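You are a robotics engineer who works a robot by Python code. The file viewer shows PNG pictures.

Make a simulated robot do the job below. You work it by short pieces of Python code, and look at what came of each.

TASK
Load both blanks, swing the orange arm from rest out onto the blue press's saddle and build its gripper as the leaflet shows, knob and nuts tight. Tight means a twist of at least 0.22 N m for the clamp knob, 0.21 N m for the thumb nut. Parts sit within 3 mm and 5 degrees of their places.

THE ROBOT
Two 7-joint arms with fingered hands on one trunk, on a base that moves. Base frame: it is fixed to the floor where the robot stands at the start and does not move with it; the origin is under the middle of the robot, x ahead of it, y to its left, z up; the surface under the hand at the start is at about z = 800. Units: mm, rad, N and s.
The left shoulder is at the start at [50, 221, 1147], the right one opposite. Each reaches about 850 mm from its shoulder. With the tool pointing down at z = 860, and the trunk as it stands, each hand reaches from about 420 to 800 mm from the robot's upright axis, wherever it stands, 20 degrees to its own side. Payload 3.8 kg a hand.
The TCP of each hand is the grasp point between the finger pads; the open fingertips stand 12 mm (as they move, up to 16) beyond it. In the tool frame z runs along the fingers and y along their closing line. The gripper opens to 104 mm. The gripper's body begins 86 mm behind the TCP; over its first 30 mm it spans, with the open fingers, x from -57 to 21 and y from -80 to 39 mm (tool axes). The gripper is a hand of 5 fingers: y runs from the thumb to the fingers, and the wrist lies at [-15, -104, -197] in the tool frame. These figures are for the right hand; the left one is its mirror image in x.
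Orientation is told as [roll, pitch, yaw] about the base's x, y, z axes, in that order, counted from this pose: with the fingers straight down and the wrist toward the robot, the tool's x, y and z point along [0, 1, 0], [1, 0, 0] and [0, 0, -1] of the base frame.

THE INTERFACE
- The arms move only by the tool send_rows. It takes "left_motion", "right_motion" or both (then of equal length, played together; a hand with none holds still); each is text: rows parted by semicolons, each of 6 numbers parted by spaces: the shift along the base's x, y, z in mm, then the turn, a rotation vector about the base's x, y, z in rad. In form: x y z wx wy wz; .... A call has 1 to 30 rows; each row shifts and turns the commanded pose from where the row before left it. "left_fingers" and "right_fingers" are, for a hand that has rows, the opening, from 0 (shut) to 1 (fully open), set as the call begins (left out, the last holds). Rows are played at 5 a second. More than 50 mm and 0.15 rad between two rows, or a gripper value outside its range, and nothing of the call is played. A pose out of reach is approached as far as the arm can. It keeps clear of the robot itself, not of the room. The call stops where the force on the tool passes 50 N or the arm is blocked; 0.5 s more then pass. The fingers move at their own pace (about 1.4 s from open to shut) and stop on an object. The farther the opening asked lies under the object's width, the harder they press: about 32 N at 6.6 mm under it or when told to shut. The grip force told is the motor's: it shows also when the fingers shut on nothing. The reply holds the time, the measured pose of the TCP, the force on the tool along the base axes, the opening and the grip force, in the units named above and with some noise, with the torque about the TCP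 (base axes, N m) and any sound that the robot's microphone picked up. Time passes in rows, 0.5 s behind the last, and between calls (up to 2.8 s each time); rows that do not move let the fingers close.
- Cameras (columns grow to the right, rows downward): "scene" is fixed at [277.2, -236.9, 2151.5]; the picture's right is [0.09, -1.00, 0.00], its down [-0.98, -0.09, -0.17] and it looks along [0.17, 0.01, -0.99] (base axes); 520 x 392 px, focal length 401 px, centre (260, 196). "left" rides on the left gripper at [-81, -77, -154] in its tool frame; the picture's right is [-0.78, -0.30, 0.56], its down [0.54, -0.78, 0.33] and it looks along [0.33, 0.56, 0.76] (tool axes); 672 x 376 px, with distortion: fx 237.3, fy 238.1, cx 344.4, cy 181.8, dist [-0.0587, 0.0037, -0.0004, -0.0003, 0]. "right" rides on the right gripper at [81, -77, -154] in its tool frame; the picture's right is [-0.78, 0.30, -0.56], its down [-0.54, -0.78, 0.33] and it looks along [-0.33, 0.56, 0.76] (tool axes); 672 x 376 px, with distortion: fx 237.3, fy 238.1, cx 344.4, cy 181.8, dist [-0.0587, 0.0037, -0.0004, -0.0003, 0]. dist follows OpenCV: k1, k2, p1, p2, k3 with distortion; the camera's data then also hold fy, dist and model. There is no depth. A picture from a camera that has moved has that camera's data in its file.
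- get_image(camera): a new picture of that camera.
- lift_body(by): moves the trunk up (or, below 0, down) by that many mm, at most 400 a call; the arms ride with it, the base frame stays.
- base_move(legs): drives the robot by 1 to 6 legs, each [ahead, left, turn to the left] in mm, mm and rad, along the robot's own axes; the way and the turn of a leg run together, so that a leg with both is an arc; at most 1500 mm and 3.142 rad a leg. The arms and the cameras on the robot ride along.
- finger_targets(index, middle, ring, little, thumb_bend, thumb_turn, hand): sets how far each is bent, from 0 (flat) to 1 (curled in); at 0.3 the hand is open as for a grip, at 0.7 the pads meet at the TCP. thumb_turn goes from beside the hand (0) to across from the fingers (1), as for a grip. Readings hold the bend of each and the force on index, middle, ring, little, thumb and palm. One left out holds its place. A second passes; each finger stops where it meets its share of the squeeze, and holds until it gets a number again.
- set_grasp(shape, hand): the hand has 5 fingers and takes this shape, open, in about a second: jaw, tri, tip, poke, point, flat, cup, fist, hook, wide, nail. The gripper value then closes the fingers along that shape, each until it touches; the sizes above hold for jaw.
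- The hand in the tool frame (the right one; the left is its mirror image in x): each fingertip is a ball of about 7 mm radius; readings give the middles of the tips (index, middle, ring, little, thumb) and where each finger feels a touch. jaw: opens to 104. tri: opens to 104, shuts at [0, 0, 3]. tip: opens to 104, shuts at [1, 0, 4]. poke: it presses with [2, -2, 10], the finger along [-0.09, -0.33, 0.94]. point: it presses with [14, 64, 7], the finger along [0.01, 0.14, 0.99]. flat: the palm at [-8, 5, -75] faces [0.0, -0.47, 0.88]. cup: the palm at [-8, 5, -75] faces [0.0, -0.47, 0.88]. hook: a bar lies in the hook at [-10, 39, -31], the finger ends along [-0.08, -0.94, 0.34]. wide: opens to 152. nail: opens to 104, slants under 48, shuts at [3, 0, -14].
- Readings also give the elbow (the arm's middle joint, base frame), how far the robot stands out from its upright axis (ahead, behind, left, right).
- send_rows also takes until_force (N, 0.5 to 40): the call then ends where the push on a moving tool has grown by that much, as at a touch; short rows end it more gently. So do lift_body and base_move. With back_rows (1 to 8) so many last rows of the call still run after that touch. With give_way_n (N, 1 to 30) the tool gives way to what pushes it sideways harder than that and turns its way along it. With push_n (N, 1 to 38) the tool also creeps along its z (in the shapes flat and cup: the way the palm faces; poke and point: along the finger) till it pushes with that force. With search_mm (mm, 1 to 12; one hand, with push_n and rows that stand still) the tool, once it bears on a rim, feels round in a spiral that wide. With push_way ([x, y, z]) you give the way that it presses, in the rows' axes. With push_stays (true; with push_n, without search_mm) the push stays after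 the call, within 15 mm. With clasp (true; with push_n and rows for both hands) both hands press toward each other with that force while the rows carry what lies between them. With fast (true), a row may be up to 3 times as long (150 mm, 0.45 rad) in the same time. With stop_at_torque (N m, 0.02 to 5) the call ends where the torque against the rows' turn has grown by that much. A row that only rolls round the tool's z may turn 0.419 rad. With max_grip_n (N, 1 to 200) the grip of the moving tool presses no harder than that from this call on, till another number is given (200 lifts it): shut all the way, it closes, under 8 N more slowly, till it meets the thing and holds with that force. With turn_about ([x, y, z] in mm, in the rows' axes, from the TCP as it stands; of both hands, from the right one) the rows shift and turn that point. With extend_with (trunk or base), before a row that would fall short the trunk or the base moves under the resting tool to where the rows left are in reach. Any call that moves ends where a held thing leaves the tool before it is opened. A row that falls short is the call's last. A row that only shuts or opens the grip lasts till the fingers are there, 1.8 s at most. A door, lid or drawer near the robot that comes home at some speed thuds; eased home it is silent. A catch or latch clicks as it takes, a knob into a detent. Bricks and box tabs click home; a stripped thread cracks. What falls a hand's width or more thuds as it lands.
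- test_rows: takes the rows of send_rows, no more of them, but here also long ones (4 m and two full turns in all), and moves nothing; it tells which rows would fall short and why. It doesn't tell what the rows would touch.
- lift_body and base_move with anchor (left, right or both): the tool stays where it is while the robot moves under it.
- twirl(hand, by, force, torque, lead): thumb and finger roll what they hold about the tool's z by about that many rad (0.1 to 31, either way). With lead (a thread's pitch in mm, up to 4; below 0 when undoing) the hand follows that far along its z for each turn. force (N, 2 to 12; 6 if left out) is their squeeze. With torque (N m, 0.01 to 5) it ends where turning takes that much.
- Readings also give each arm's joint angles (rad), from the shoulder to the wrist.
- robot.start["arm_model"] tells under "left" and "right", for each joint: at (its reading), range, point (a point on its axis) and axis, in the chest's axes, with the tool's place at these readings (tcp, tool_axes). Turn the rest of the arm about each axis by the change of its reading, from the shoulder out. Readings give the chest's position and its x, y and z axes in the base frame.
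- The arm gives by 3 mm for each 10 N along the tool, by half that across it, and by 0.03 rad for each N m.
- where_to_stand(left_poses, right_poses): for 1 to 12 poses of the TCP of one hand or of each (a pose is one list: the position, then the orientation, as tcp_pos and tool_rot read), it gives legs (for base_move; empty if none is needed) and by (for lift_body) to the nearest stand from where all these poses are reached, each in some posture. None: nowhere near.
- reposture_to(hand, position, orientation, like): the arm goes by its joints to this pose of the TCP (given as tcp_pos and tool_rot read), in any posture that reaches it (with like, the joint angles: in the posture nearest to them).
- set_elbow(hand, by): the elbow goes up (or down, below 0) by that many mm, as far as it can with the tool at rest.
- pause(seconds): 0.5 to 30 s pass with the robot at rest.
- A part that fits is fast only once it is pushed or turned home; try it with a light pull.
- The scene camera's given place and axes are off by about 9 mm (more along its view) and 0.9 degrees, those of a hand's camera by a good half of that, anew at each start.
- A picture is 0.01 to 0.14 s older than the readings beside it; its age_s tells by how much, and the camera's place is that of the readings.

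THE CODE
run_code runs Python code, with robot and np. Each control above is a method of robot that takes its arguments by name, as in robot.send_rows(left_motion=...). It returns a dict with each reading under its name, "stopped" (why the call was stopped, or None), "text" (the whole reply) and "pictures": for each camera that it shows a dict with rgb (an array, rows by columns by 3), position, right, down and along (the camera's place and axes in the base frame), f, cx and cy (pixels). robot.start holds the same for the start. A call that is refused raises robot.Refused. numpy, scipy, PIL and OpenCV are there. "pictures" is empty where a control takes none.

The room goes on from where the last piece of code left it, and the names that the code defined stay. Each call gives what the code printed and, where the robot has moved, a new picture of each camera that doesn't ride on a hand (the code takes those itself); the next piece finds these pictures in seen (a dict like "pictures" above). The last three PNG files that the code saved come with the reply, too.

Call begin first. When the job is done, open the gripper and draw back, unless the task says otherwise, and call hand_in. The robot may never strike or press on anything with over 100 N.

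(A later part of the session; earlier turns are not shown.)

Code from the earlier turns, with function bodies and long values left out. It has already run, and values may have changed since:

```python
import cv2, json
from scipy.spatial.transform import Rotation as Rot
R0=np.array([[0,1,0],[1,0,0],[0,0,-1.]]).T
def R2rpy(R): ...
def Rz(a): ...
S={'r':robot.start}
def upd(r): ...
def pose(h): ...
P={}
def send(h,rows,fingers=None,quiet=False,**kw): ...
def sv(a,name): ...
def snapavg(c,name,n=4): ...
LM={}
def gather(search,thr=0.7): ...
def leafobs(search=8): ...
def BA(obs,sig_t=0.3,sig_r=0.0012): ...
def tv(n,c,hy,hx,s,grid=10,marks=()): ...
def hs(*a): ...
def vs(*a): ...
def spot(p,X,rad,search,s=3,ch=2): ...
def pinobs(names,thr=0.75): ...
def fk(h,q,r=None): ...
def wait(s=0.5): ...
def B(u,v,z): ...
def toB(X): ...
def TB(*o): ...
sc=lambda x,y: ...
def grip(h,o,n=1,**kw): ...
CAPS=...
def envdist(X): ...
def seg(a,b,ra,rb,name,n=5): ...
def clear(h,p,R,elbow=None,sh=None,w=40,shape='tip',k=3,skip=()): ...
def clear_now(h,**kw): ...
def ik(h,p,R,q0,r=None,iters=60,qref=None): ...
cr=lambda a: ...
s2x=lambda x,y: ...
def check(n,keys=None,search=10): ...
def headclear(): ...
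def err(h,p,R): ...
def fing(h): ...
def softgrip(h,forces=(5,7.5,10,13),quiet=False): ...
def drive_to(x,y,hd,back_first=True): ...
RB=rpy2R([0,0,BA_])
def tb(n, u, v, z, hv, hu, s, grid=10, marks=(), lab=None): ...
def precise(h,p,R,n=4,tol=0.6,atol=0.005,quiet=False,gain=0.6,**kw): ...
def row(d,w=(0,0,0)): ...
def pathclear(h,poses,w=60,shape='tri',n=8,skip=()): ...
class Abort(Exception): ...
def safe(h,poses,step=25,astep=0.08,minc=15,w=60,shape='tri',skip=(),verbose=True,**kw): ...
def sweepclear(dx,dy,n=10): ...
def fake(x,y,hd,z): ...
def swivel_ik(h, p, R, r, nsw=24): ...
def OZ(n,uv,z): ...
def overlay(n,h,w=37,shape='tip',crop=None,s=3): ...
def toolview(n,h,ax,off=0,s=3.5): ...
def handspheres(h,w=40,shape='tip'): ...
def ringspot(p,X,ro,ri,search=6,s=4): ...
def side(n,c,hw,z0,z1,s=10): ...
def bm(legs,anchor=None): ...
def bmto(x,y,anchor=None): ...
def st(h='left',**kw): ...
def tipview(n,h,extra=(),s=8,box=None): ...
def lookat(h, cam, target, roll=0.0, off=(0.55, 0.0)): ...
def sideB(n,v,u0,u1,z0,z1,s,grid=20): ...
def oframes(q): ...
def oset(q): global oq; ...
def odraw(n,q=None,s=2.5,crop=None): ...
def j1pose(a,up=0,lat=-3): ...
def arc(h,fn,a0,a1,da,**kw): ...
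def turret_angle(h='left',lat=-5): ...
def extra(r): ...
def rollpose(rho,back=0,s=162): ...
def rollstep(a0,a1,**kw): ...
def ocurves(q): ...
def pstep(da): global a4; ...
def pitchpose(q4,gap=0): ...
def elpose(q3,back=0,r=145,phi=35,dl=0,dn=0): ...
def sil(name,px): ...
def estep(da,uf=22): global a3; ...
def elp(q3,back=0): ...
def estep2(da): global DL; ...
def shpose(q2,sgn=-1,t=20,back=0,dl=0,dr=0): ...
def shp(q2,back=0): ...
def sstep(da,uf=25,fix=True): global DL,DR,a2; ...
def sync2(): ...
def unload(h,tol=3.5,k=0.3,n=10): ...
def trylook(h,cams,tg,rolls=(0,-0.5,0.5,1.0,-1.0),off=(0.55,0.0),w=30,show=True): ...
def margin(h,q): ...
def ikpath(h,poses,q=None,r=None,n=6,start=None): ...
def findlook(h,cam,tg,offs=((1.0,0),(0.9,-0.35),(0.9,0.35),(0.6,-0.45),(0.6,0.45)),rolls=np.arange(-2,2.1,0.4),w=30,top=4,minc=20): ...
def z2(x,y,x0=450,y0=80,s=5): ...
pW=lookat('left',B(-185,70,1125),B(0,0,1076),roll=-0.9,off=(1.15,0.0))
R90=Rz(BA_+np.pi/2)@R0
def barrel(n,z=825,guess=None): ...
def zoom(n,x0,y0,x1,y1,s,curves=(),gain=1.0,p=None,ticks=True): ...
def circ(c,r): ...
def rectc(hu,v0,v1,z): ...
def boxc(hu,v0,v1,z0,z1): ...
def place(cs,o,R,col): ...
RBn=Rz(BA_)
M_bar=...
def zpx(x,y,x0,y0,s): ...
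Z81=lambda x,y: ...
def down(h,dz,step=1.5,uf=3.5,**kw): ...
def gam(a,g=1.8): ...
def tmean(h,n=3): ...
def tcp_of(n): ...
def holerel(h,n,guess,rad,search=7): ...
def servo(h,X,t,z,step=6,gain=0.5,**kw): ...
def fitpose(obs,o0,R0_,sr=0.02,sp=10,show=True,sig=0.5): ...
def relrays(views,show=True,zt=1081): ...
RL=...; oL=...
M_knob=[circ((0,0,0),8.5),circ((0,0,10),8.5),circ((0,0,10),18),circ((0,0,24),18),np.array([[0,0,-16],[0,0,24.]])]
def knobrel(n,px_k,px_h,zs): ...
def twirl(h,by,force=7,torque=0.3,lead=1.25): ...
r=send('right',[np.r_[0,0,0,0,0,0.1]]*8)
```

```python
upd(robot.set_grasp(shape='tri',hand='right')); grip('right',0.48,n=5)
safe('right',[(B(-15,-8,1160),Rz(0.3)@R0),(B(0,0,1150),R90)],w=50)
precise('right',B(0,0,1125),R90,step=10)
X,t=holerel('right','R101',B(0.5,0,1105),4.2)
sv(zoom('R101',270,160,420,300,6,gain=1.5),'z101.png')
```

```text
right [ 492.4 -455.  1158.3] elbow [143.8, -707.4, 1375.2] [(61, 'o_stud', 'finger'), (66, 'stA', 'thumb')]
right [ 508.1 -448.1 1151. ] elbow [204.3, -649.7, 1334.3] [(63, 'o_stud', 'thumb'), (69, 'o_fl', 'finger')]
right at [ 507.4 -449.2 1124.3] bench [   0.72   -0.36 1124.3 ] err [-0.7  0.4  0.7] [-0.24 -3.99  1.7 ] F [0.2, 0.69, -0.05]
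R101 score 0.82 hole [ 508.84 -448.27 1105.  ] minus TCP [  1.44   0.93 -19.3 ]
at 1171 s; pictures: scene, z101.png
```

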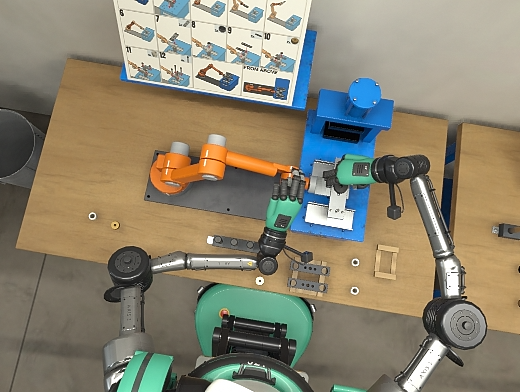

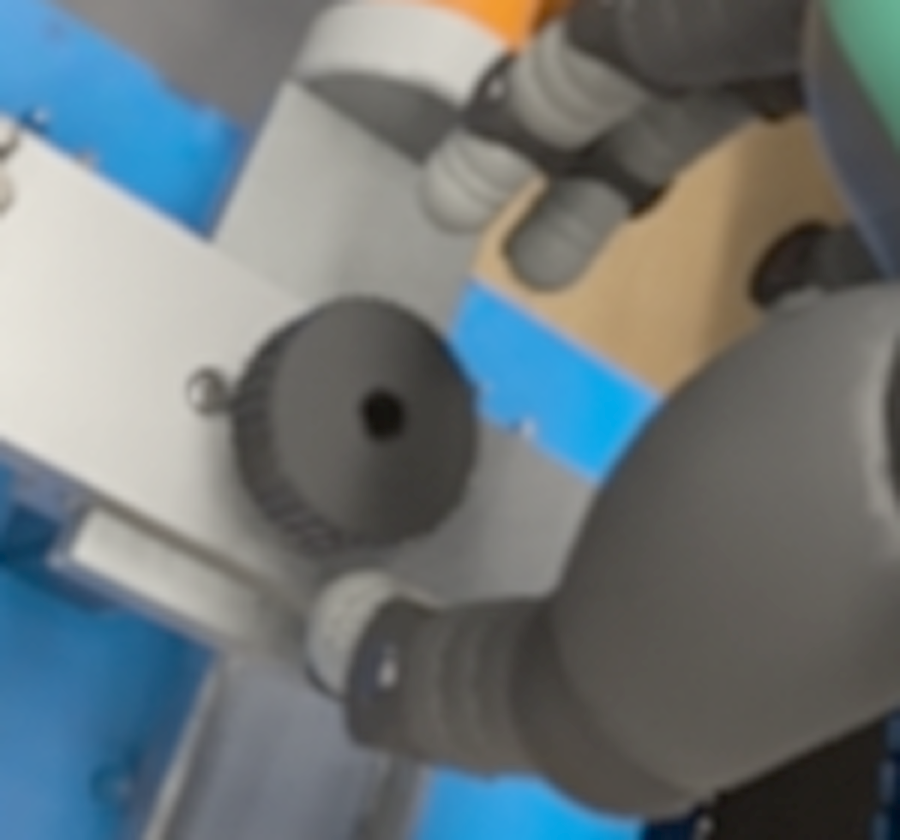

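```python
servo('right',X,t,1101.5,step=5,until_force=4)
X,t=holerel('right','R102',X,4.2)
grip('right',0.4,n=2); softgrip('right',(4,8,14,20))
def meanM(h,n=4):
    M=[];F=[]
    for i in range(n):
        r=wait(0.5); M.append(r[h+'_moment']); F.append(r[h+'_mean force'])
    return np.mean(M,0),np.mean(F,0)
print(meanM('right'))
snapavg('left','L102'); snapavg('right','R103')
sv(hs(zoom('L102',490,110,600,210,7,place(M_knob,oL+RL@[0,0,0],RL,(0,255,0)),gain=1.3),zoom('R103',290,190,380,270,7,gain=1.3)),'z102.png')
```

```text
R102 score 0.69 hole [ 506.74 -447.8  1105.  ] minus TCP [ 0.34 -1.3   2.4 ]
right w 27.4 g 19.8 ff [10.3, 9.1, 0.1, 0.0, 19.5, 0.0] tips [[8.1, 23.1, 3.7], [-9.9, 19.5, 4.6], [0.1, -21.4, 3.1]] F [-0.54, 0.79, 0.23] M [0.04, -0.02, 0.06] right_touch=[[8.2, 17.9, 4.6], [-7.9, 16.3, 4.6], None, None, [-0.8, -17.4, 2.9]]
(array([0.03, 0.  , 0.04]), array([-0.11,  0.56, -0.08]))
at 1179 s; pictures: scene, z102.png
```

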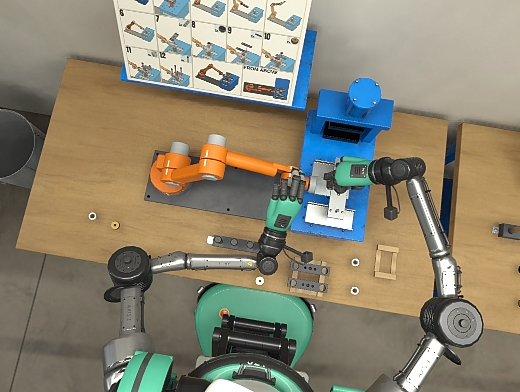

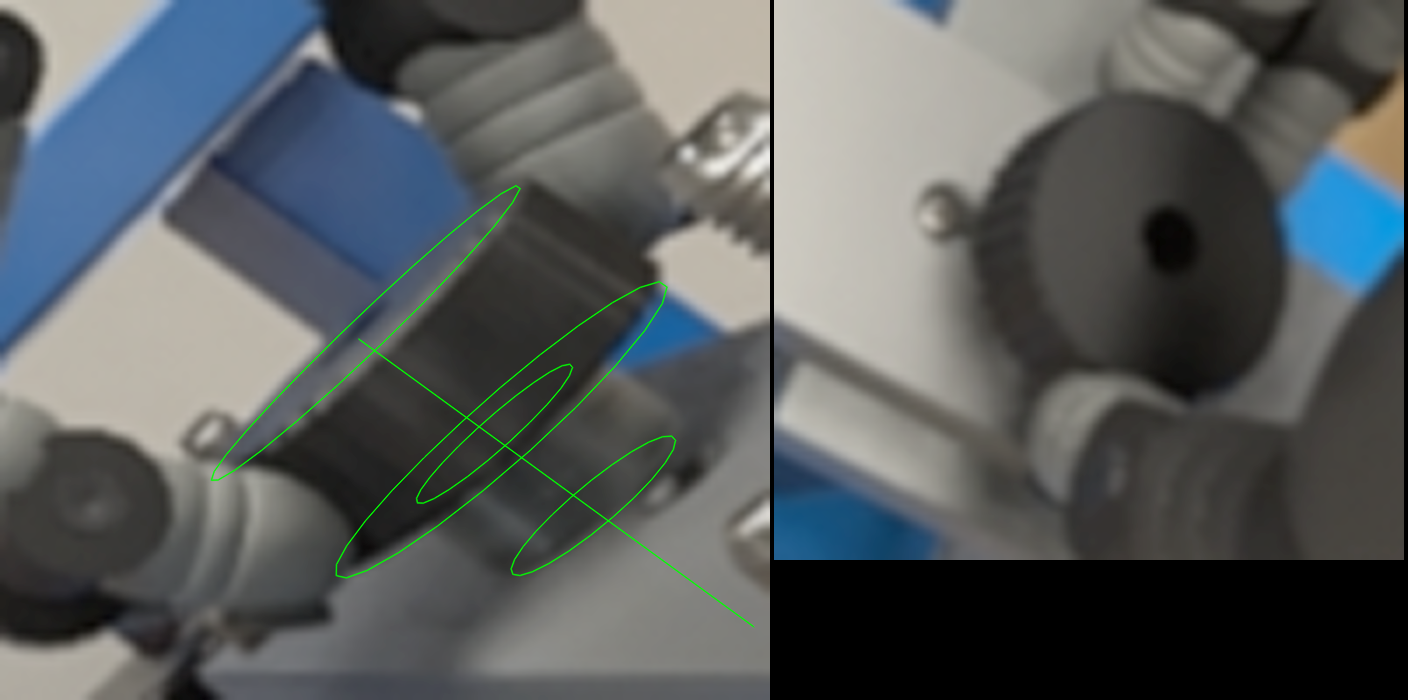

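```python
def tighten(h,target=0.32,step=0.06,maxa=0.7,c=None):
    a=0; log=[]
    while a<maxa:
        r=send(h,[np.r_[0,0,0,0,0,-step/2]]*2,quiet=True,stop_at_torque=0.25); a+=step; ex=extra(r); s=r['stopped']
        M,F=meanM(h,2); t,R=pose(h); r=S['r']
        tc=r.get(h+'_touch'); 
        # torque about the screw's axis
        off=(t-(c if c is not None else t))/1000; T_=M[2]+np.cross(off,F)[2]
        print('a %.2f yaw %.3f T %.3f'%(a,R2rpy(R)[2],T_),'F',F,'w',r[h+'_width'],'ff',r[h+'_finger forces'][:5],'touch',[x for x in tc if x] if tc else None,s or '',ex or ''); log.append(T_)
        if T_>target or s or np.linalg.norm(F)>9 or not tc: break
    return log
log=tighten('right',maxa=0.47)
```

```text
a 0.06 yaw 1.455 T 0.120 F [-1.    0.39  0.64] w 26.5 ff [10.5, 9.1, 0.0, 0.0, 20.0] touch [[8.3, 17.9, 4.8], [-8.2, 16.0, 4.5], [-0.3, -18.1, 2.8]]  
a 0.12 yaw 1.400 T 0.215 F [-0.67  0.35  0.35] w 26.4 ff [10.5, 8.7, 0.1, 0.0, 20.2] touch [[7.8, 17.0, 3.9], [-7.4, 16.2, 4.2], [-0.5, -17.6, 3.3]]  
a 0.18 yaw 1.341 T 0.285 F [ 0.54 -0.31  0.95] w 26.9 ff [12.1, 8.9, 0.0, 0.0, 21.6] touch [[6.7, 17.9, 4.2], [-7.7, 16.0, 3.9], [0.1, -19.2, 2.7]]  
a 0.24 yaw 1.282 T 0.275 F [ 1.13 -0.36  1.44] w 26.9 ff [11.8, 8.9, 0.1, 0.1, 21.5] touch [[6.9, 17.0, 3.7], [-7.8, 15.7, 3.6], [0.8, -19.2, 2.8]]  
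a 0.30 yaw 1.221 T 0.310 F [2.59 0.16 1.72] w 26.8 ff [12.2, 9.2, 0.0, 0.0, 21.4] touch [[7.0, 18.3, 3.8], [-8.5, 15.7, 4.2], [0.6, -18.9, 3.1]]  
a 0.36 yaw 1.165 T 0.375 F [ 2.72 -0.6   1.57] w 26.6 ff [12.0, 9.0, 0.0, 0.0, 21.6] touch [[6.3, 18.2, 4.5], [-7.6, 15.6, 4.2], [0.2, -18.6, 2.7]]
at 1189 s; pictures: scene
```

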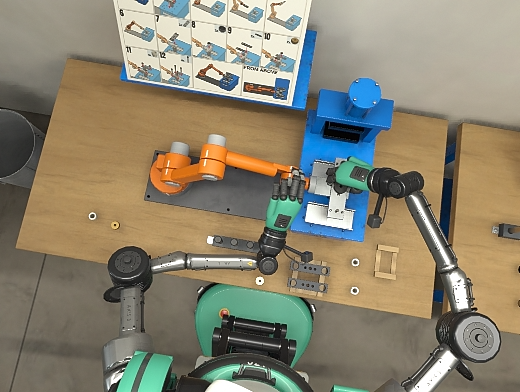

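```python
print(meanM('right',6))
grip('right',0.5,n=4); print(extra(S['r']),meanM('right',4))
send('right',[np.r_[0,0,8,0,0,0]]*7,quiet=True)
CAPS['knob']=(np.array([0,0,1085.]),np.array([0,0,1092.]),20)
snapavg('left','L104'); snapavg('right','R104')
sv(hs(zoom('L104',490,110,672,260,4,place(M_knob,oL+RL@[0,0,0],RL,(0,255,0)),gain=1.3),zoom('R104',230,150,400,300,4,gain=1.3)),'z104.png')
print(LM['railA'],LM['railB'],toB(LM['railA']),toB(LM['railB']))
```

```text
(array([-0.02,  0.  ,  0.34]), array([ 2.59, -0.61,  1.77]))
{} (array([-0.01,  0.01, -0.  ]), array([-0.05, -0.07, -0.06]))
[ 230.87 -417.11  826.13] [ 285.65 -420.54  826.53] [-277.24   15.06  826.13] [-222.35   14.93  826.53]
at 1198 s; pictures: scene, z104.png
```

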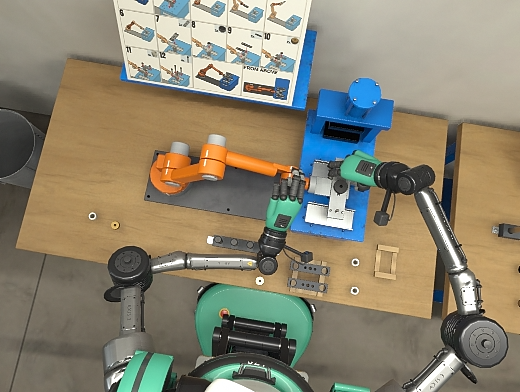

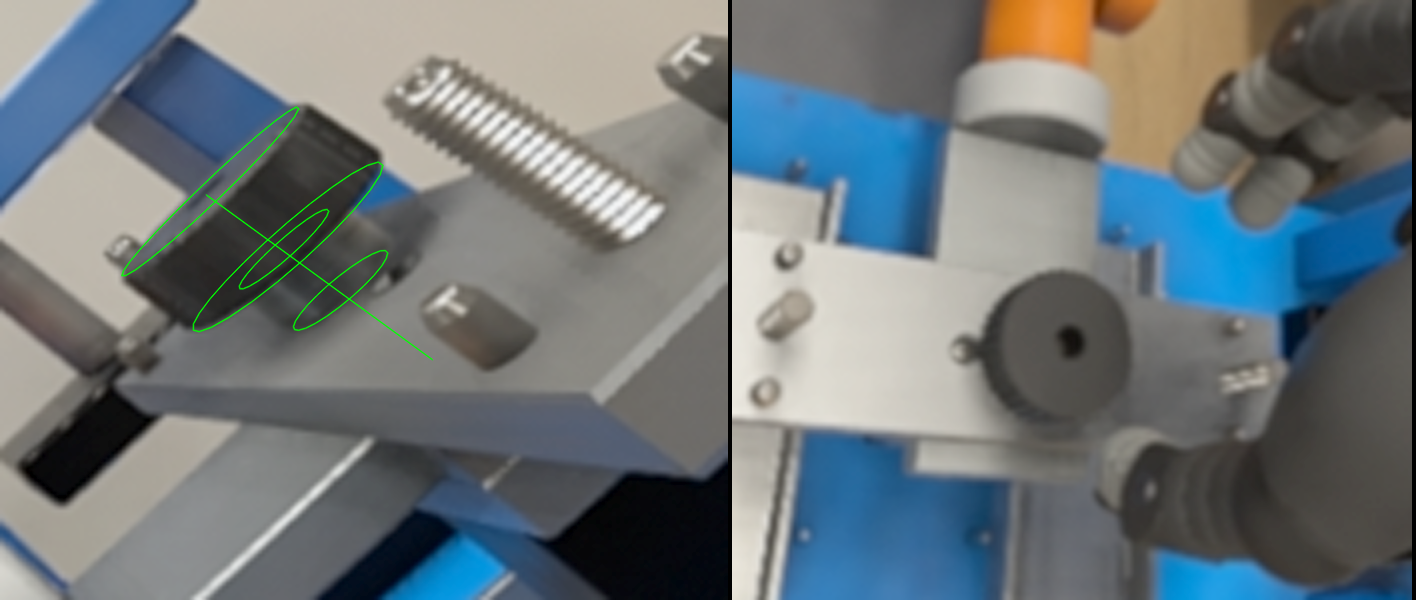

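```python
def spheres(h,p,R,w=40,shape='tri',elbow=None):
    C,rad,nm=handspheres(h,w,shape); X=p+C@R.T
    if elbow is not None:
        wr=p+R@np.array([-15 if h=='right' else 15,-104,-197.]); s=seg(wr,elbow,38,42,'fore',9)
        X=np.vstack([X,[a[0] for a in s]]); rad=np.r_[rad,[a[1] for a in s]]; nm=nm+[a[2] for a in s]
    return X,rad,nm
def handgap(pl,pr,el=None,er=None):
    A,ra,na=spheres('left',*pl,elbow=el); Bq,rb,nb=spheres('right',*pr,elbow=er)
    d=np.linalg.norm(A[:,None]-Bq[None],axis=2)-ra[:,None]-rb[None]; i,j=np.unravel_index(d.argmin(),d.shape); return round(d[i,j]),na[i],nb[j]
for u in(-65.65,65.65): print(u,[handgap(pW,(B(u,0,z),RB)) for z in(1090,1140)])
for bx in(-40,-80,-120):
    rr=fake(bx,-256,-0.054,1320)
    for k in('railA','railB'):
        q,pts,mm=ikpath('right',[(B(-150,-60,1130),Rz(0.5)@R0),(np.r_[LM[k][:2],1000],RB),(np.r_[LM[k][:2],825],RB)],r=rr); print(bx,k,round(mm,2),q)
    q,pts,mm=ikpath('right',[(B(65,0,1090),RB)],r=rr); print(bx,'far',round(mm,2),q)
```

```text
-65.65 [(46, 'palm', 'cam'), (79, 'finger', 'cam')]
65.65 [(20, 'finger', 'cam'), (62, 'finger', 'cam')]
-40 railA -1 None
-40 railB -1 None
-40 far 0.59 [ 1.81  0.64 -1.98  1.45  1.23 -0.9   1.01]
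-80 railA -1 None
-80 railB 0.14 [ 1.18  0.82 -2.1   1.96  0.13 -1.04  1.86]
-80 far 0.54 [ 1.8   0.51 -2.03  1.21  1.37 -0.83  0.88]
-120 railA 0.09 [ 1.2   0.81 -2.14  2.    0.11 -1.07  1.91]
-120 railB 0.27 [ 1.22  0.76 -2.08  1.84  0.22 -0.96  1.82]
-120 far 0.52 [ 1.74  0.35 -2.04  0.9   1.55 -0.8   0.68]
at 1198 s; pictures: none, as the robot has not moved
```

```python
safe('right',[(B(-40,-90,1190),Rz(0.8)@R0)],w=50)
print(sweepclear(-90,0))
bmto(-130,-256)
safe('right',[(B(-200,-70,1100),Rz(0.4)@R0),(np.r_[LM['railB'][:2],960],RB)],w=50)
print(handgap(pose('left'),pose('right'),S['r']['left_elbow'],S['r']['right_elbow']))
snapavg('right','R105'); check('R105')
precise('right',np.r_[LM['railB'][:2],880],RB,step=20)
snapavg('right','R106'); check('R106')
sv(vs(*[tb(n,-250,15,825.5,90,60,5.5) for n in('R105','R106')]),'rails106.png')
```

```text
right [ 461.7 -538.  1189.8] elbow [94.8, -739.3, 1341.0] [(93, 'knob', 'finger'), (101, 'o_stud', 'finger')]
{'left': (35, 'o_wr', 'thumb'), 'right': (90, 'knob', 'finger')}
base [-127.1, -256.1, -0.048] stop None | L [ 410.8 -310.  1169.5] [134.6, 58.0, 1177.6] [(107, 'o_wr', 'thumb'), (123, 'o_link', 'thumb')] | R [ 369.7 -536.2 1189.8] [(116, 'stA', 'finger')] [(408, 'table'), (424, 'plg3')]
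right [ 305.7 -507.4 1098.7] elbow [-45.2, -761.7, 1318.8] [(78, 'xbar', 'finger'), (97, 'stA', 'finger')]
right [ 284.6 -420.9  961.6] elbow [49.3, -711.5, 1270.0] [(50, 'bed', 'finger'), (60, 'body', 'finger')]
(-12, 'cam', 'cam')
R105 seen - map: [('b4', array([-1.7, -0.9])), ('b5', array([-2.8, -0. ])), ('b6', array([-1.7, -0.4])), ('nutR', array([-1.4, -0.9])), ('railA', array([-1.3, -0.4])), ('railB', array([-1.2,  0.1]))]
right at [ 284.  -420.1  880. ] bench [-224.02   15.27  880.  ] err [ 1.65 -0.44  0.  ] [-6.74  4.42  1.89] F [-0.14, -0.16, -0.07]
R106 seen - map: [('b5', array([-3.2, -1.3])), ('b6', array([-1.4, -1.4])), ('nutR', array([-0.8, -1.8])), ('railA', array([-0.6, -1.3])), ('railB', array([-0.9, -1.1]))]
at 1211 s; pictures: scene, rails106.png
```

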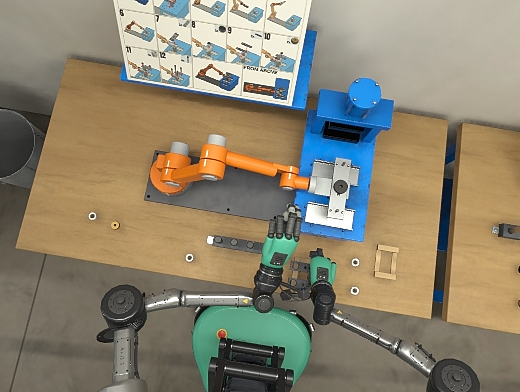

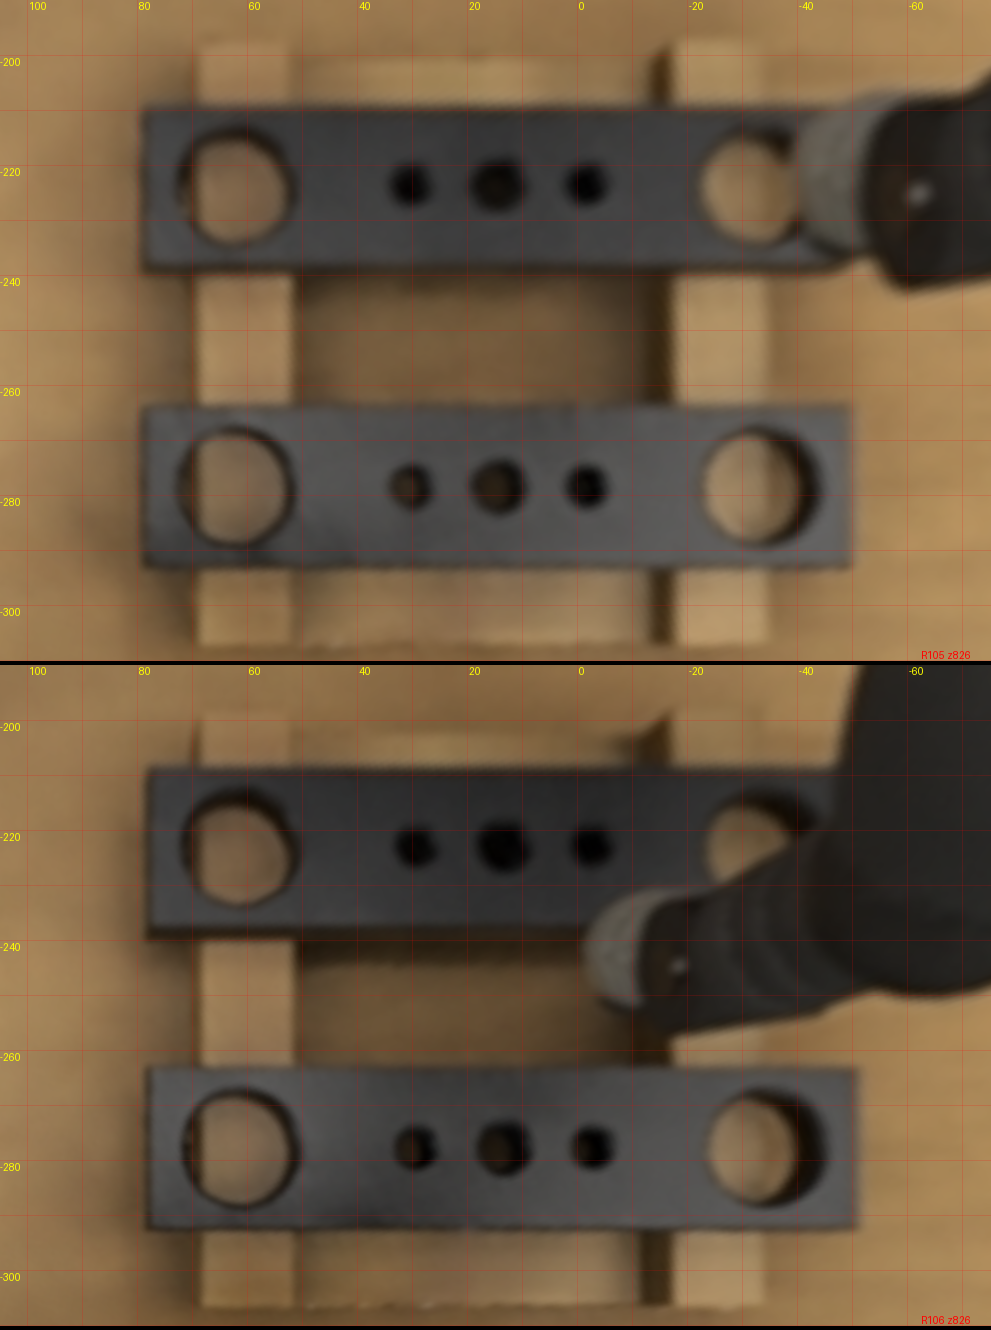

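```python
print(pose('left')[0],S['r']['left_mean force'],handgap(pose('left'),pose('right'),S['r']['left_elbow'],S['r']['right_elbow']))
def pathgap(h,poses,n=8):
    o='left' if h=='right' else 'right'; po=pose(o); eo=np.array(S['r'][o+'_elbow']); q=np.array(S['r'][h+'_joint angles'])
    p0,Ra=pose(h); worst=(999,)
    for p1,Rb in poses:
        wv=Rot.from_matrix(Rb@Ra.T).as_rotvec(); p1=np.array(p1,float)
        for k in np.linspace(0,1,n+1)[1:]:
            pk=(p0+(p1-p0)*k,Rot.from_rotvec(wv*k).as_matrix()@Ra); q,pts,ok=ik(h,*pk,q,iters=15)
            g=handgap(pk,po,pts[3],eo) if h=='left' else handgap(po,pk,eo,pts[3])
            worst=min(worst,g)
        p0,Ra=p1,Rb
    return worst
_safe0=safe
def safe(h,poses,gap=20,**kw):
    g=pathgap(h,poses)
    if g[0]<gap: raise Abort(f'hand gap {g}')
    print('hand gap',g)
    return _safe0(h,poses,**kw)
p,R=pose('left')
LP2=(np.array([430,-120,1230.]),Rz(-0.7)@R0)
safe('left',[(p+np.array([20,80,50]),R),LP2],w=30)
```

```text
[ 412.4 -310.4 1170.4] [0.04, -0.13, -0.15] (21, 'cam', 'wrist')
hand gap (32, 'cam', 'wrist')
left [ 431.3 -230.5 1218.7] elbow [117.5, 125.6, 1210.9] [(118, 'o_el', 'thumb'), (126, 'o_up', 'thumb')]
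left [ 429.1 -119.3 1233. ] elbow [110.8, 160.6, 1342.1] [(66, 'o_el', 'finger'), (75, 'o_up', 'finger')]
at 1217 s; pictures: scene
```

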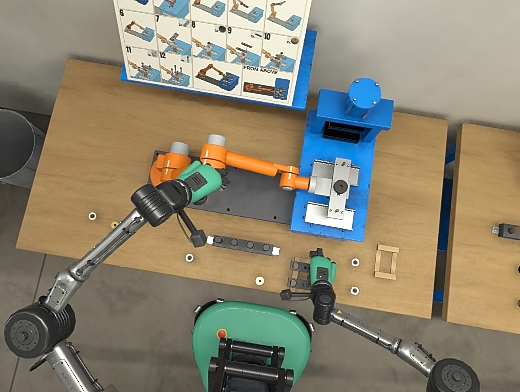

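```python
grip('right',0.38,n=3)
X,t=holerel('right','R107',np.r_[LM['railB'][:2],825.5],4.6,5)
servo('right',X,t,846,gain=0.8,step=8)
X,t=holerel('right','R108',X,4.6,5)
servo('right',X,t,836,gain=0.6,step=4,until_force=3)
X,t=holerel('right','R109',X,4.6,5); fing('right')
sv(hs(tb('R109',-223,14,825.5,75,40,6,marks=[tuple(toB(t)[:2])]),tipview('R109','right',s=4,box=60)),'rail109.png')
```

```text
R107 score 0.99 hole [ 284.71 -422.16  825.5 ] minus TCP [  0.61  -2.16 -54.6 ]
R108 score 0.97 hole [ 285.57 -420.19  825.5 ] minus TCP [ -0.03   1.81 -20.8 ]
R109 score 0.96 hole [ 284.9  -420.15  825.5 ] minus TCP [-0.5   0.75 -9.6 ]
right w 39.9 g 0.0 ff [0.0, 0.0, 0.0, 0.0, 0.0, 0.0] tips [[8.5, 27.1, 2.7], [-8.7, 26.7, 4.2], [-0.2, -28.2, 2.9]] F [0.0, 0.17, -0.04] M [0.01, -0.02, 0.03]
at 1222 s; pictures: scene, rail109.png
```

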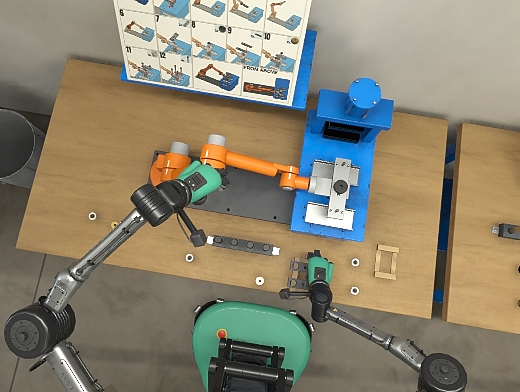

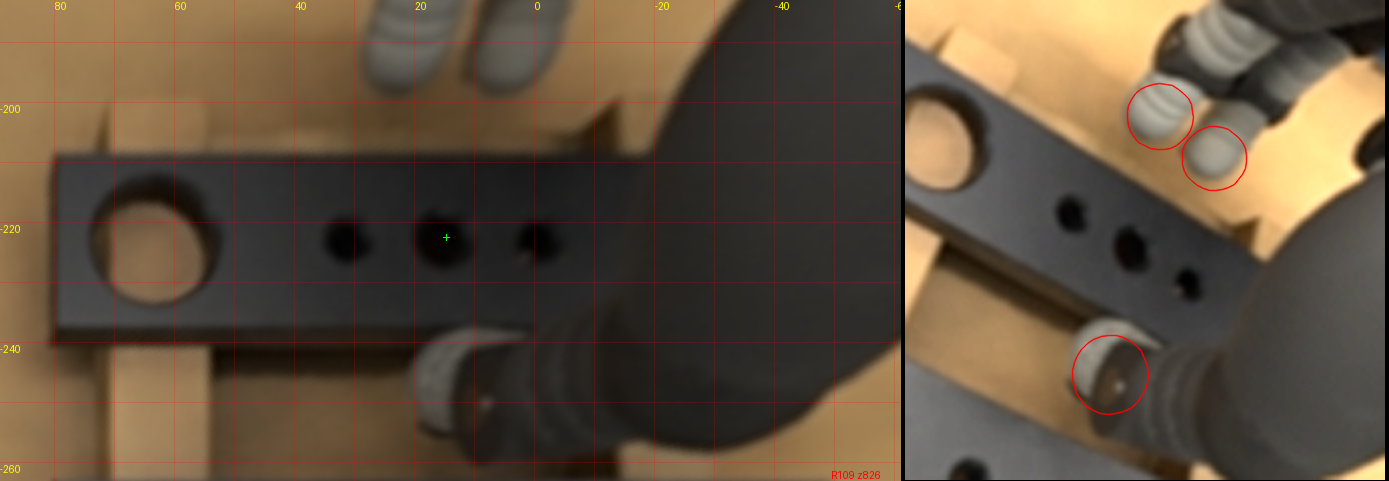

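```python
servo('right',X,t,825.6,gain=0.4,step=4,until_force=3)
X,t=holerel('right','R110',X,4.6,5)
grip('right',0.33,n=2); softgrip('right',(4,6,9,11))
X,t=holerel('right','R111',X,4.6,5); RAILT=pose('right')[1].T@(X-t); print('hole in tool',RAILT)
send('right',[np.r_[0,0,4,0,0,0]]*5,quiet=True); wait(1.0); fing('right')
snapavg('right','R112')
sv(hs(zoom('R111',240,160,410,300,4,gain=1.4),zoom('R112',240,160,410,300,4,gain=1.4)),'z112.png')
```

```text
R110 score 0.94 hole [ 284.25 -419.97  825.5 ] minus TCP [-1.25  0.13  0.1 ]
right w 26.1 g 11.2 ff [4.3, 5.4, 0.0, 0.0, 9.7, 0.0] tips [[9.2, 20.1, 3.3], [-8.9, 18.8, 3.8], [-0.2, -21.3, 3.0]] F [-0.1, 0.03, 0.03] M [0.01, -0.01, -0.03] right_touch=[[9.9, 14.8, 3.5], [-9.5, 14.5, 3.6], None, None, [-0.4, -15.3, 2.9]]
R111 score 0.92 hole [ 285.97 -419.95  825.5 ] minus TCP [0.37 0.25 0.4 ]
hole in tool [ 0.27  0.35 -0.4 ]
right w 26.1 g 10.9 ff [4.3, 5.5, 0.0, 0.1, 9.6, 0.0] tips [[9.2, 20.1, 3.3], [-8.9, 18.8, 3.8], [-0.2, -21.3, 3.0]] F [0.05, 0.17, -0.49] M [0.02, 0.0, -0.01] right_touch=[[9.6, 15.1, 2.6], [-9.6, 14.0, 4.3], None, None, [-0.2, -15.8, 2.9]]
at 1230 s; pictures: scene, z112.png
```

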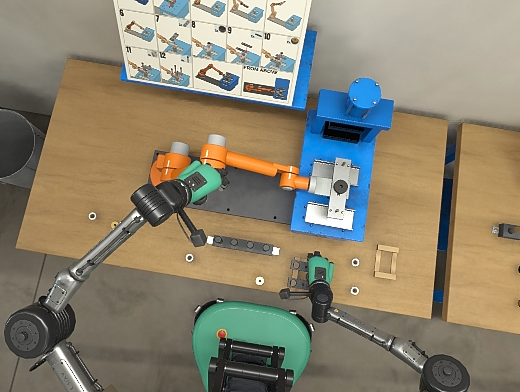

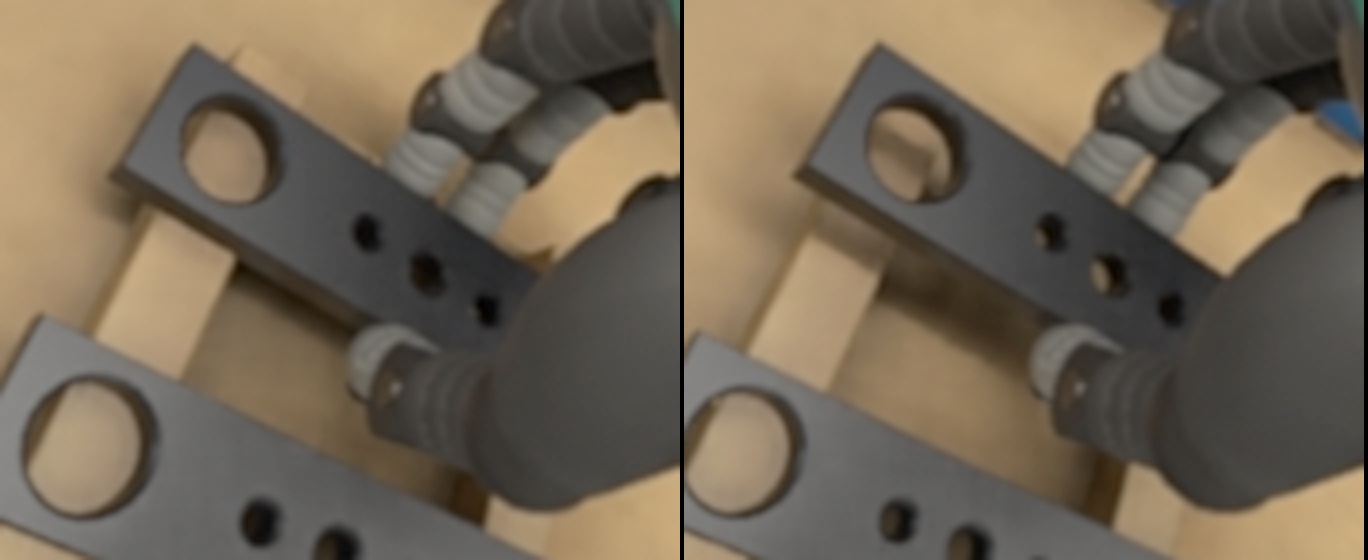

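```python
t,R=pose('right')
safe('right',[(np.r_[t[:2],960],RB),(B(-195,0,1100),RB),(B(-120,0,1160),RB),(B(65.65,0,1160),RB)],w=30,step=22)
def findlook(h,cam,tg,offs=((1.15,0),(1.0,-0.35),(1.0,0.35),(0.7,-0.45),(0.7,0.45)),rolls=np.arange(-2,2.1,0.4),w=30,top=3,minc=25,others=()):
    out=[]
    for off in offs:
        for roll in rolls:
            pl=lookat(h,cam,tg,roll=roll,off=off); c=clear(h,*pl,w=w,shape='tri',k=1)[0]
            if c[0]<minc: continue
            g=min([handgap(pl,o) if h=='left' else handgap(o,pl) for o in others]+[(999,)])
            if g[0]<minc: continue
            q,pts,mm=ikpath(h,[pl],n=4)
            if mm<0.03: continue
            c=clear(h,*pl,pts[3],pts[1],w=w,shape='tri',k=1)[0]
            out.append((min(c[0],g[0],55)+50*min(margin(h,q),0.5),off,float(round(roll,1)),c,g,float(round(margin(h,q),2)),pl))
    out.sort(key=lambda a:-a[0])
    for o in out[:top]: print('  ',o[1:6],toB(o[6][0]),R2rpy(o[6][1]),pathclear(h,[o[6]],w=w))
    return [o[6] for o in out]
oth=[(B(65.65,0,z),RB) for z in(1088,1130,1160)]
CL={}
for cam in ((-90,170,1130),(-60,200,1150),(-130,130,1125),(-140,90,1120)):
    print(cam); CL[cam]=findlook('left',B(*cam),B(65.65,0,1100),others=oth)
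```

```text
hand gap (182, 'finger', 'cam')
right [ 285.5 -422.5  960.5] elbow [49.3, -711.0, 1270.3] [(58, 'bed', 'finger'), (65, 'body', 'finger')]
right [ 311.2 -435.8 1100.5] elbow [35.5, -725.4, 1321.8] [(76, 'xbar', 'finger'), (85, 'stA', 'finger')]
right [ 387.3 -441.  1158.7] elbow [66.1, -696.1, 1340.9] [(60, 'stA', 'finger'), (79, 'xbar', 'finger')]
right [ 571.8 -453.4 1159.1] elbow [153.1, -564.9, 1336.8] [(50, 'cyl', 'finger'), (60, 'knob', 'thumb')]
(-90, 170, 1130)
   ((0.7, -0.45), -2.0, (34, 'o_el', 'wrist'), (46, 'finger', 'cam'), 0.63) [  95.96  154.51 1167.19] [ 0.94 -0.8  -1.32] [(34, 'o_el', 'wrist')]
   ((1.0, -0.35), -2.0, (34, 'o_el', 'wrist'), (27, 'finger', 'cam'), 0.47) [  81.05  149.14 1210.7 ] [ 1.28 -0.89 -1.62] [(34, 'o_el', 'wrist')]
(-60, 200, 1150)
(-130, 130, 1125)
   ((1.15, 0), -1.2, (47, 'o_fore', 'thumb'), (38, 'finger', 'cam'), 0.64) [  45.79  159.78 1191.46] [ 0.94 -1.28 -1.2 ] [(47, 'o_fore', 'thumb')]
   ((1.0, -0.35), -1.6, (46, 'o_fore', 'thumb'), (29, 'finger', 'cam'), 0.79) [  46.02  165.91 1187.73] [ 1.06 -1.01 -1.18] [(46, 'o_fore', 'thumb')]
   ((1.15, 0), 0.8, (26, 'o_wr', 'finger'), (131, 'cam', 'cam'), 0.41) [  6.02 138.24 992.2 ] [-1.06 -0.15  0.76] [(-8, 'o_fore', 'finger')]
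(-140, 90, 1120)
at 1238 s; pictures: scene
```

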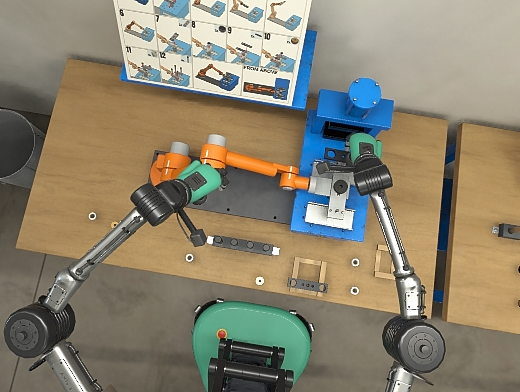

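```python
pF=lookat('left',B(-130,138,1127),B(65.65,0,1100),roll=-1.2,off=(1.1,0))
safe('left',[pF],w=30)
precise('right',B(65.65,0.3,1126),RB,step=10)
snapavg('left','L113'); snapavg('right','R113'); t,R=pose('right')
sv(cv2.resize(P['L113']['rgb'],None,fx=2,fy=2,interpolation=cv2.INTER_CUBIC),'L113.png')
M_rail=boxc(14.5,-64,64,-8,0)+[circ((0,0,0),4.6)]+[circ((0,v,0),3.6) for v in(-16,16)]+[circ((0,v,0),10.7) for v in(-47.5,47.5)]
sv(zoom('L113',500,110,672,270,6,place(M_bar,B(0,0,1080.5),RBn,(255,0,0))+place(M_rail,t+R@RAILT,RBn,(0,255,0)),gain=1.3),'z113.png')
sv(zoom('R113',220,150,420,320,5,place(M_bar,B(0,0,1080.5),RBn,(255,0,0))+place(M_rail,t+R@RAILT,RBn,(0,255,0)),gain=1.3),'z113r.png')
```

```text
hand gap (84, 'finger', 'cam')
left [ 564.1 -291.9 1187.3] elbow [106.2, 3.0, 1119.3] [(43, 'o_fore', 'thumb'), (60, 'o_wr', 'thumb')]
right at [ 572.3 -450.6 1125.9] bench [  65.59    2.14 1125.9 ] err [-0.05 -1.84  0.1 ] [-1.94  1.12 -2.1 ] F [0.01, -0.39, -0.38]
at 1249 s; pictures: scene, L113.png, z113.png, z113r.png
```

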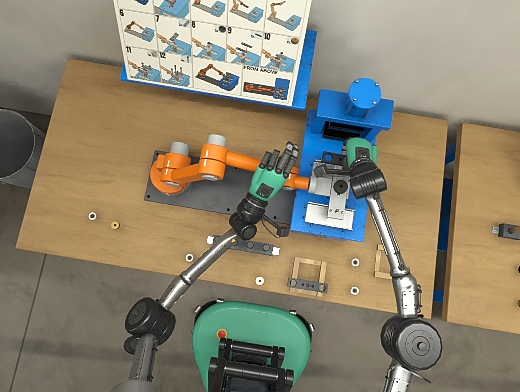

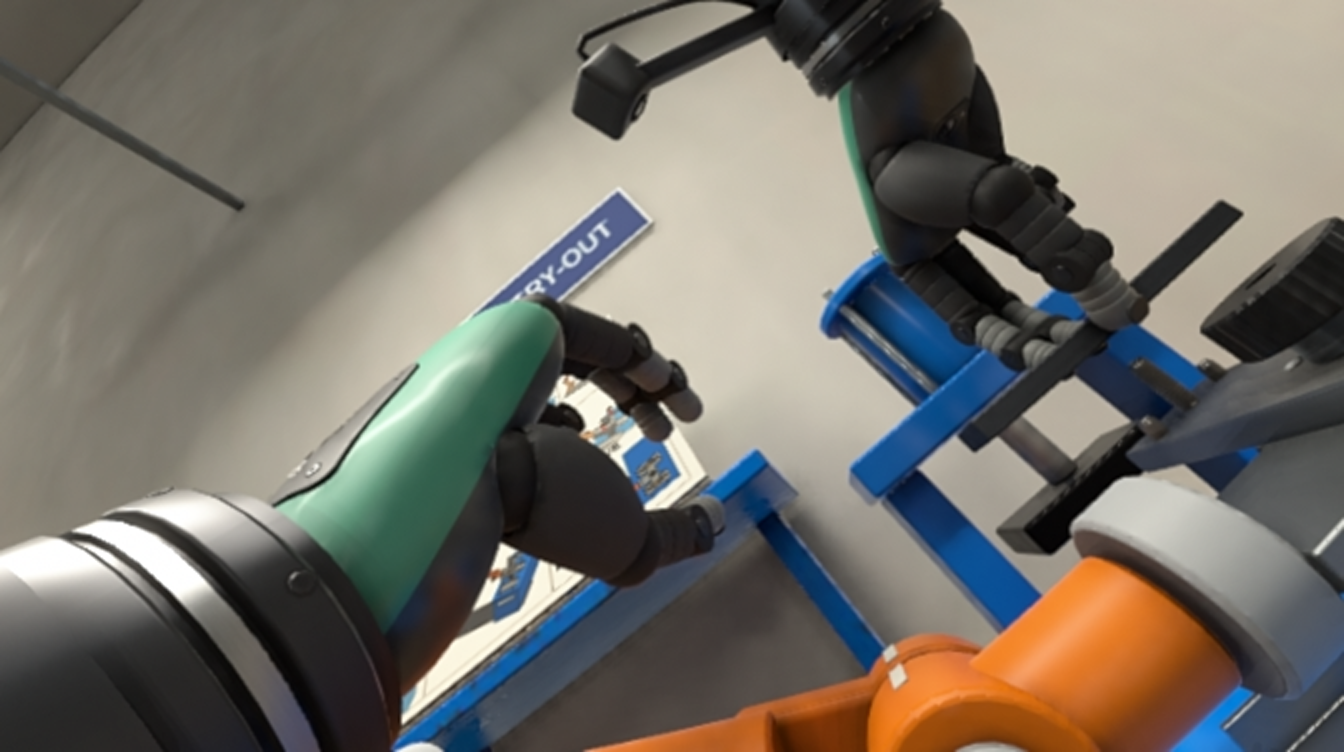

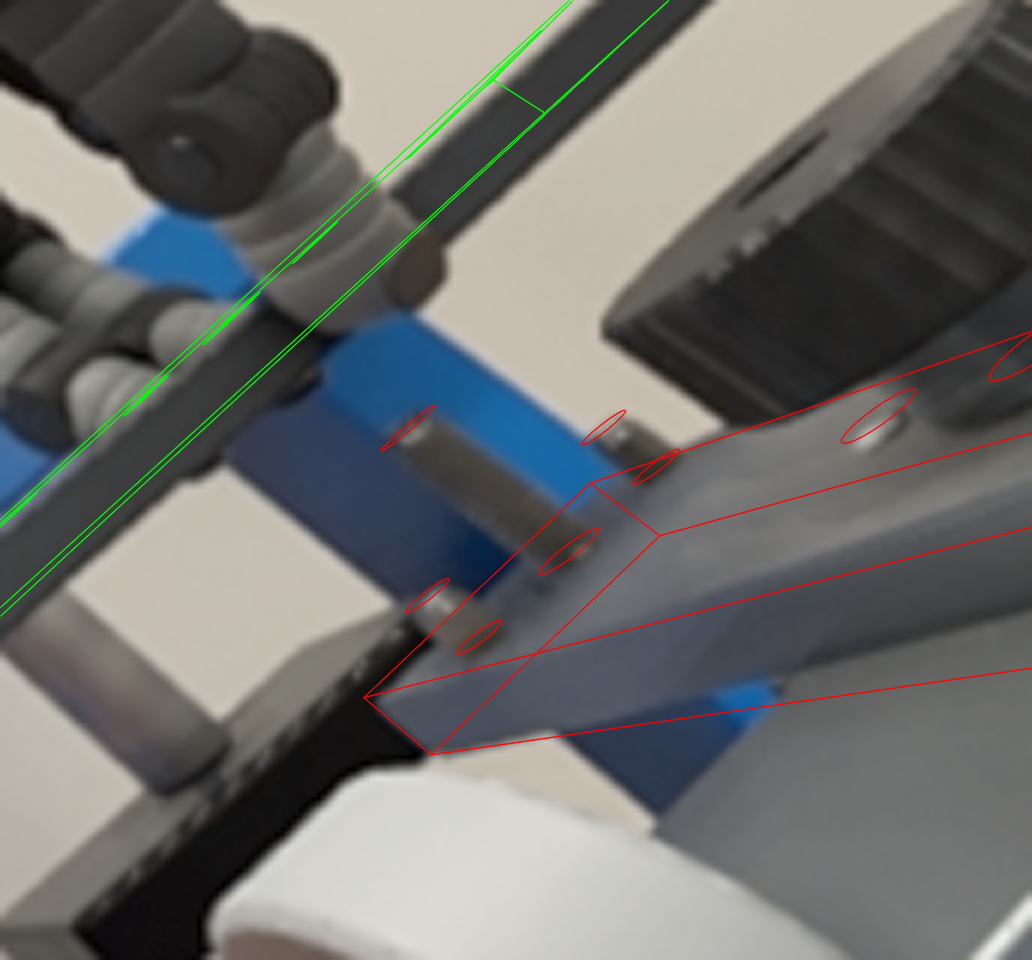

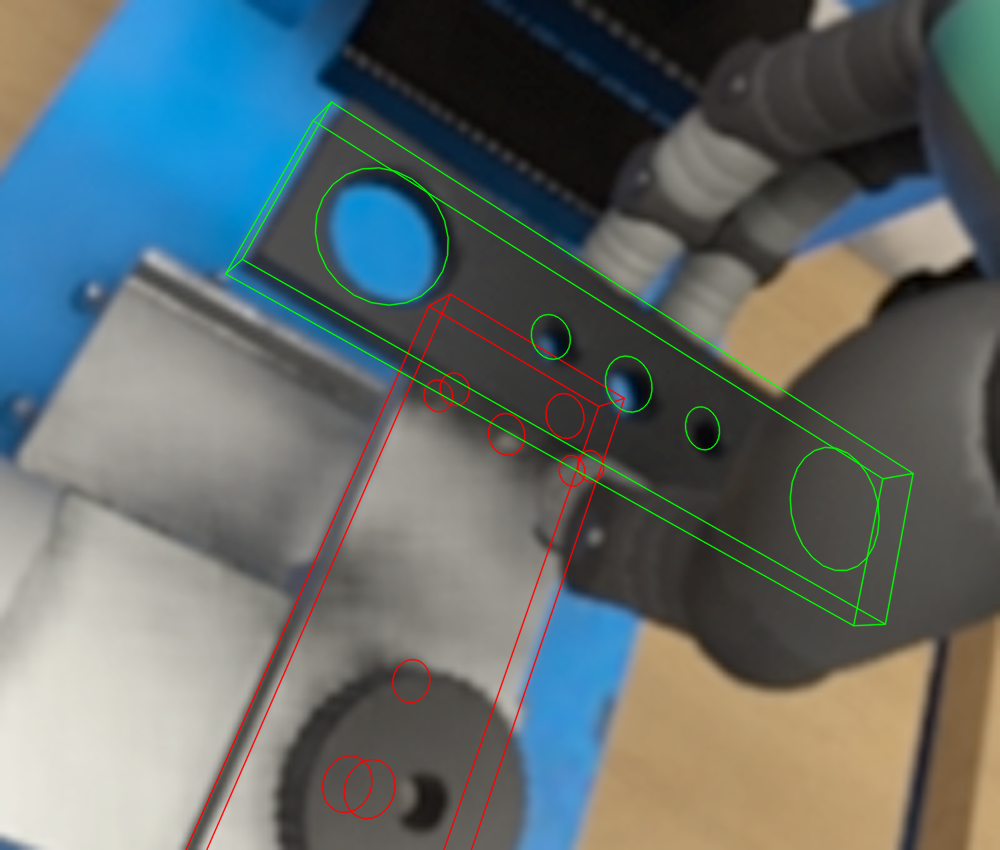

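```python
sv(zoom('L113',470,90,640,250,7,gain=1.4),'z113b.png')
sv(zoom('R113',250,160,380,330,7,gain=1.5),'z113c.png')
```

```text
at 1249 s; pictures: z113b.png, z113c.png
```

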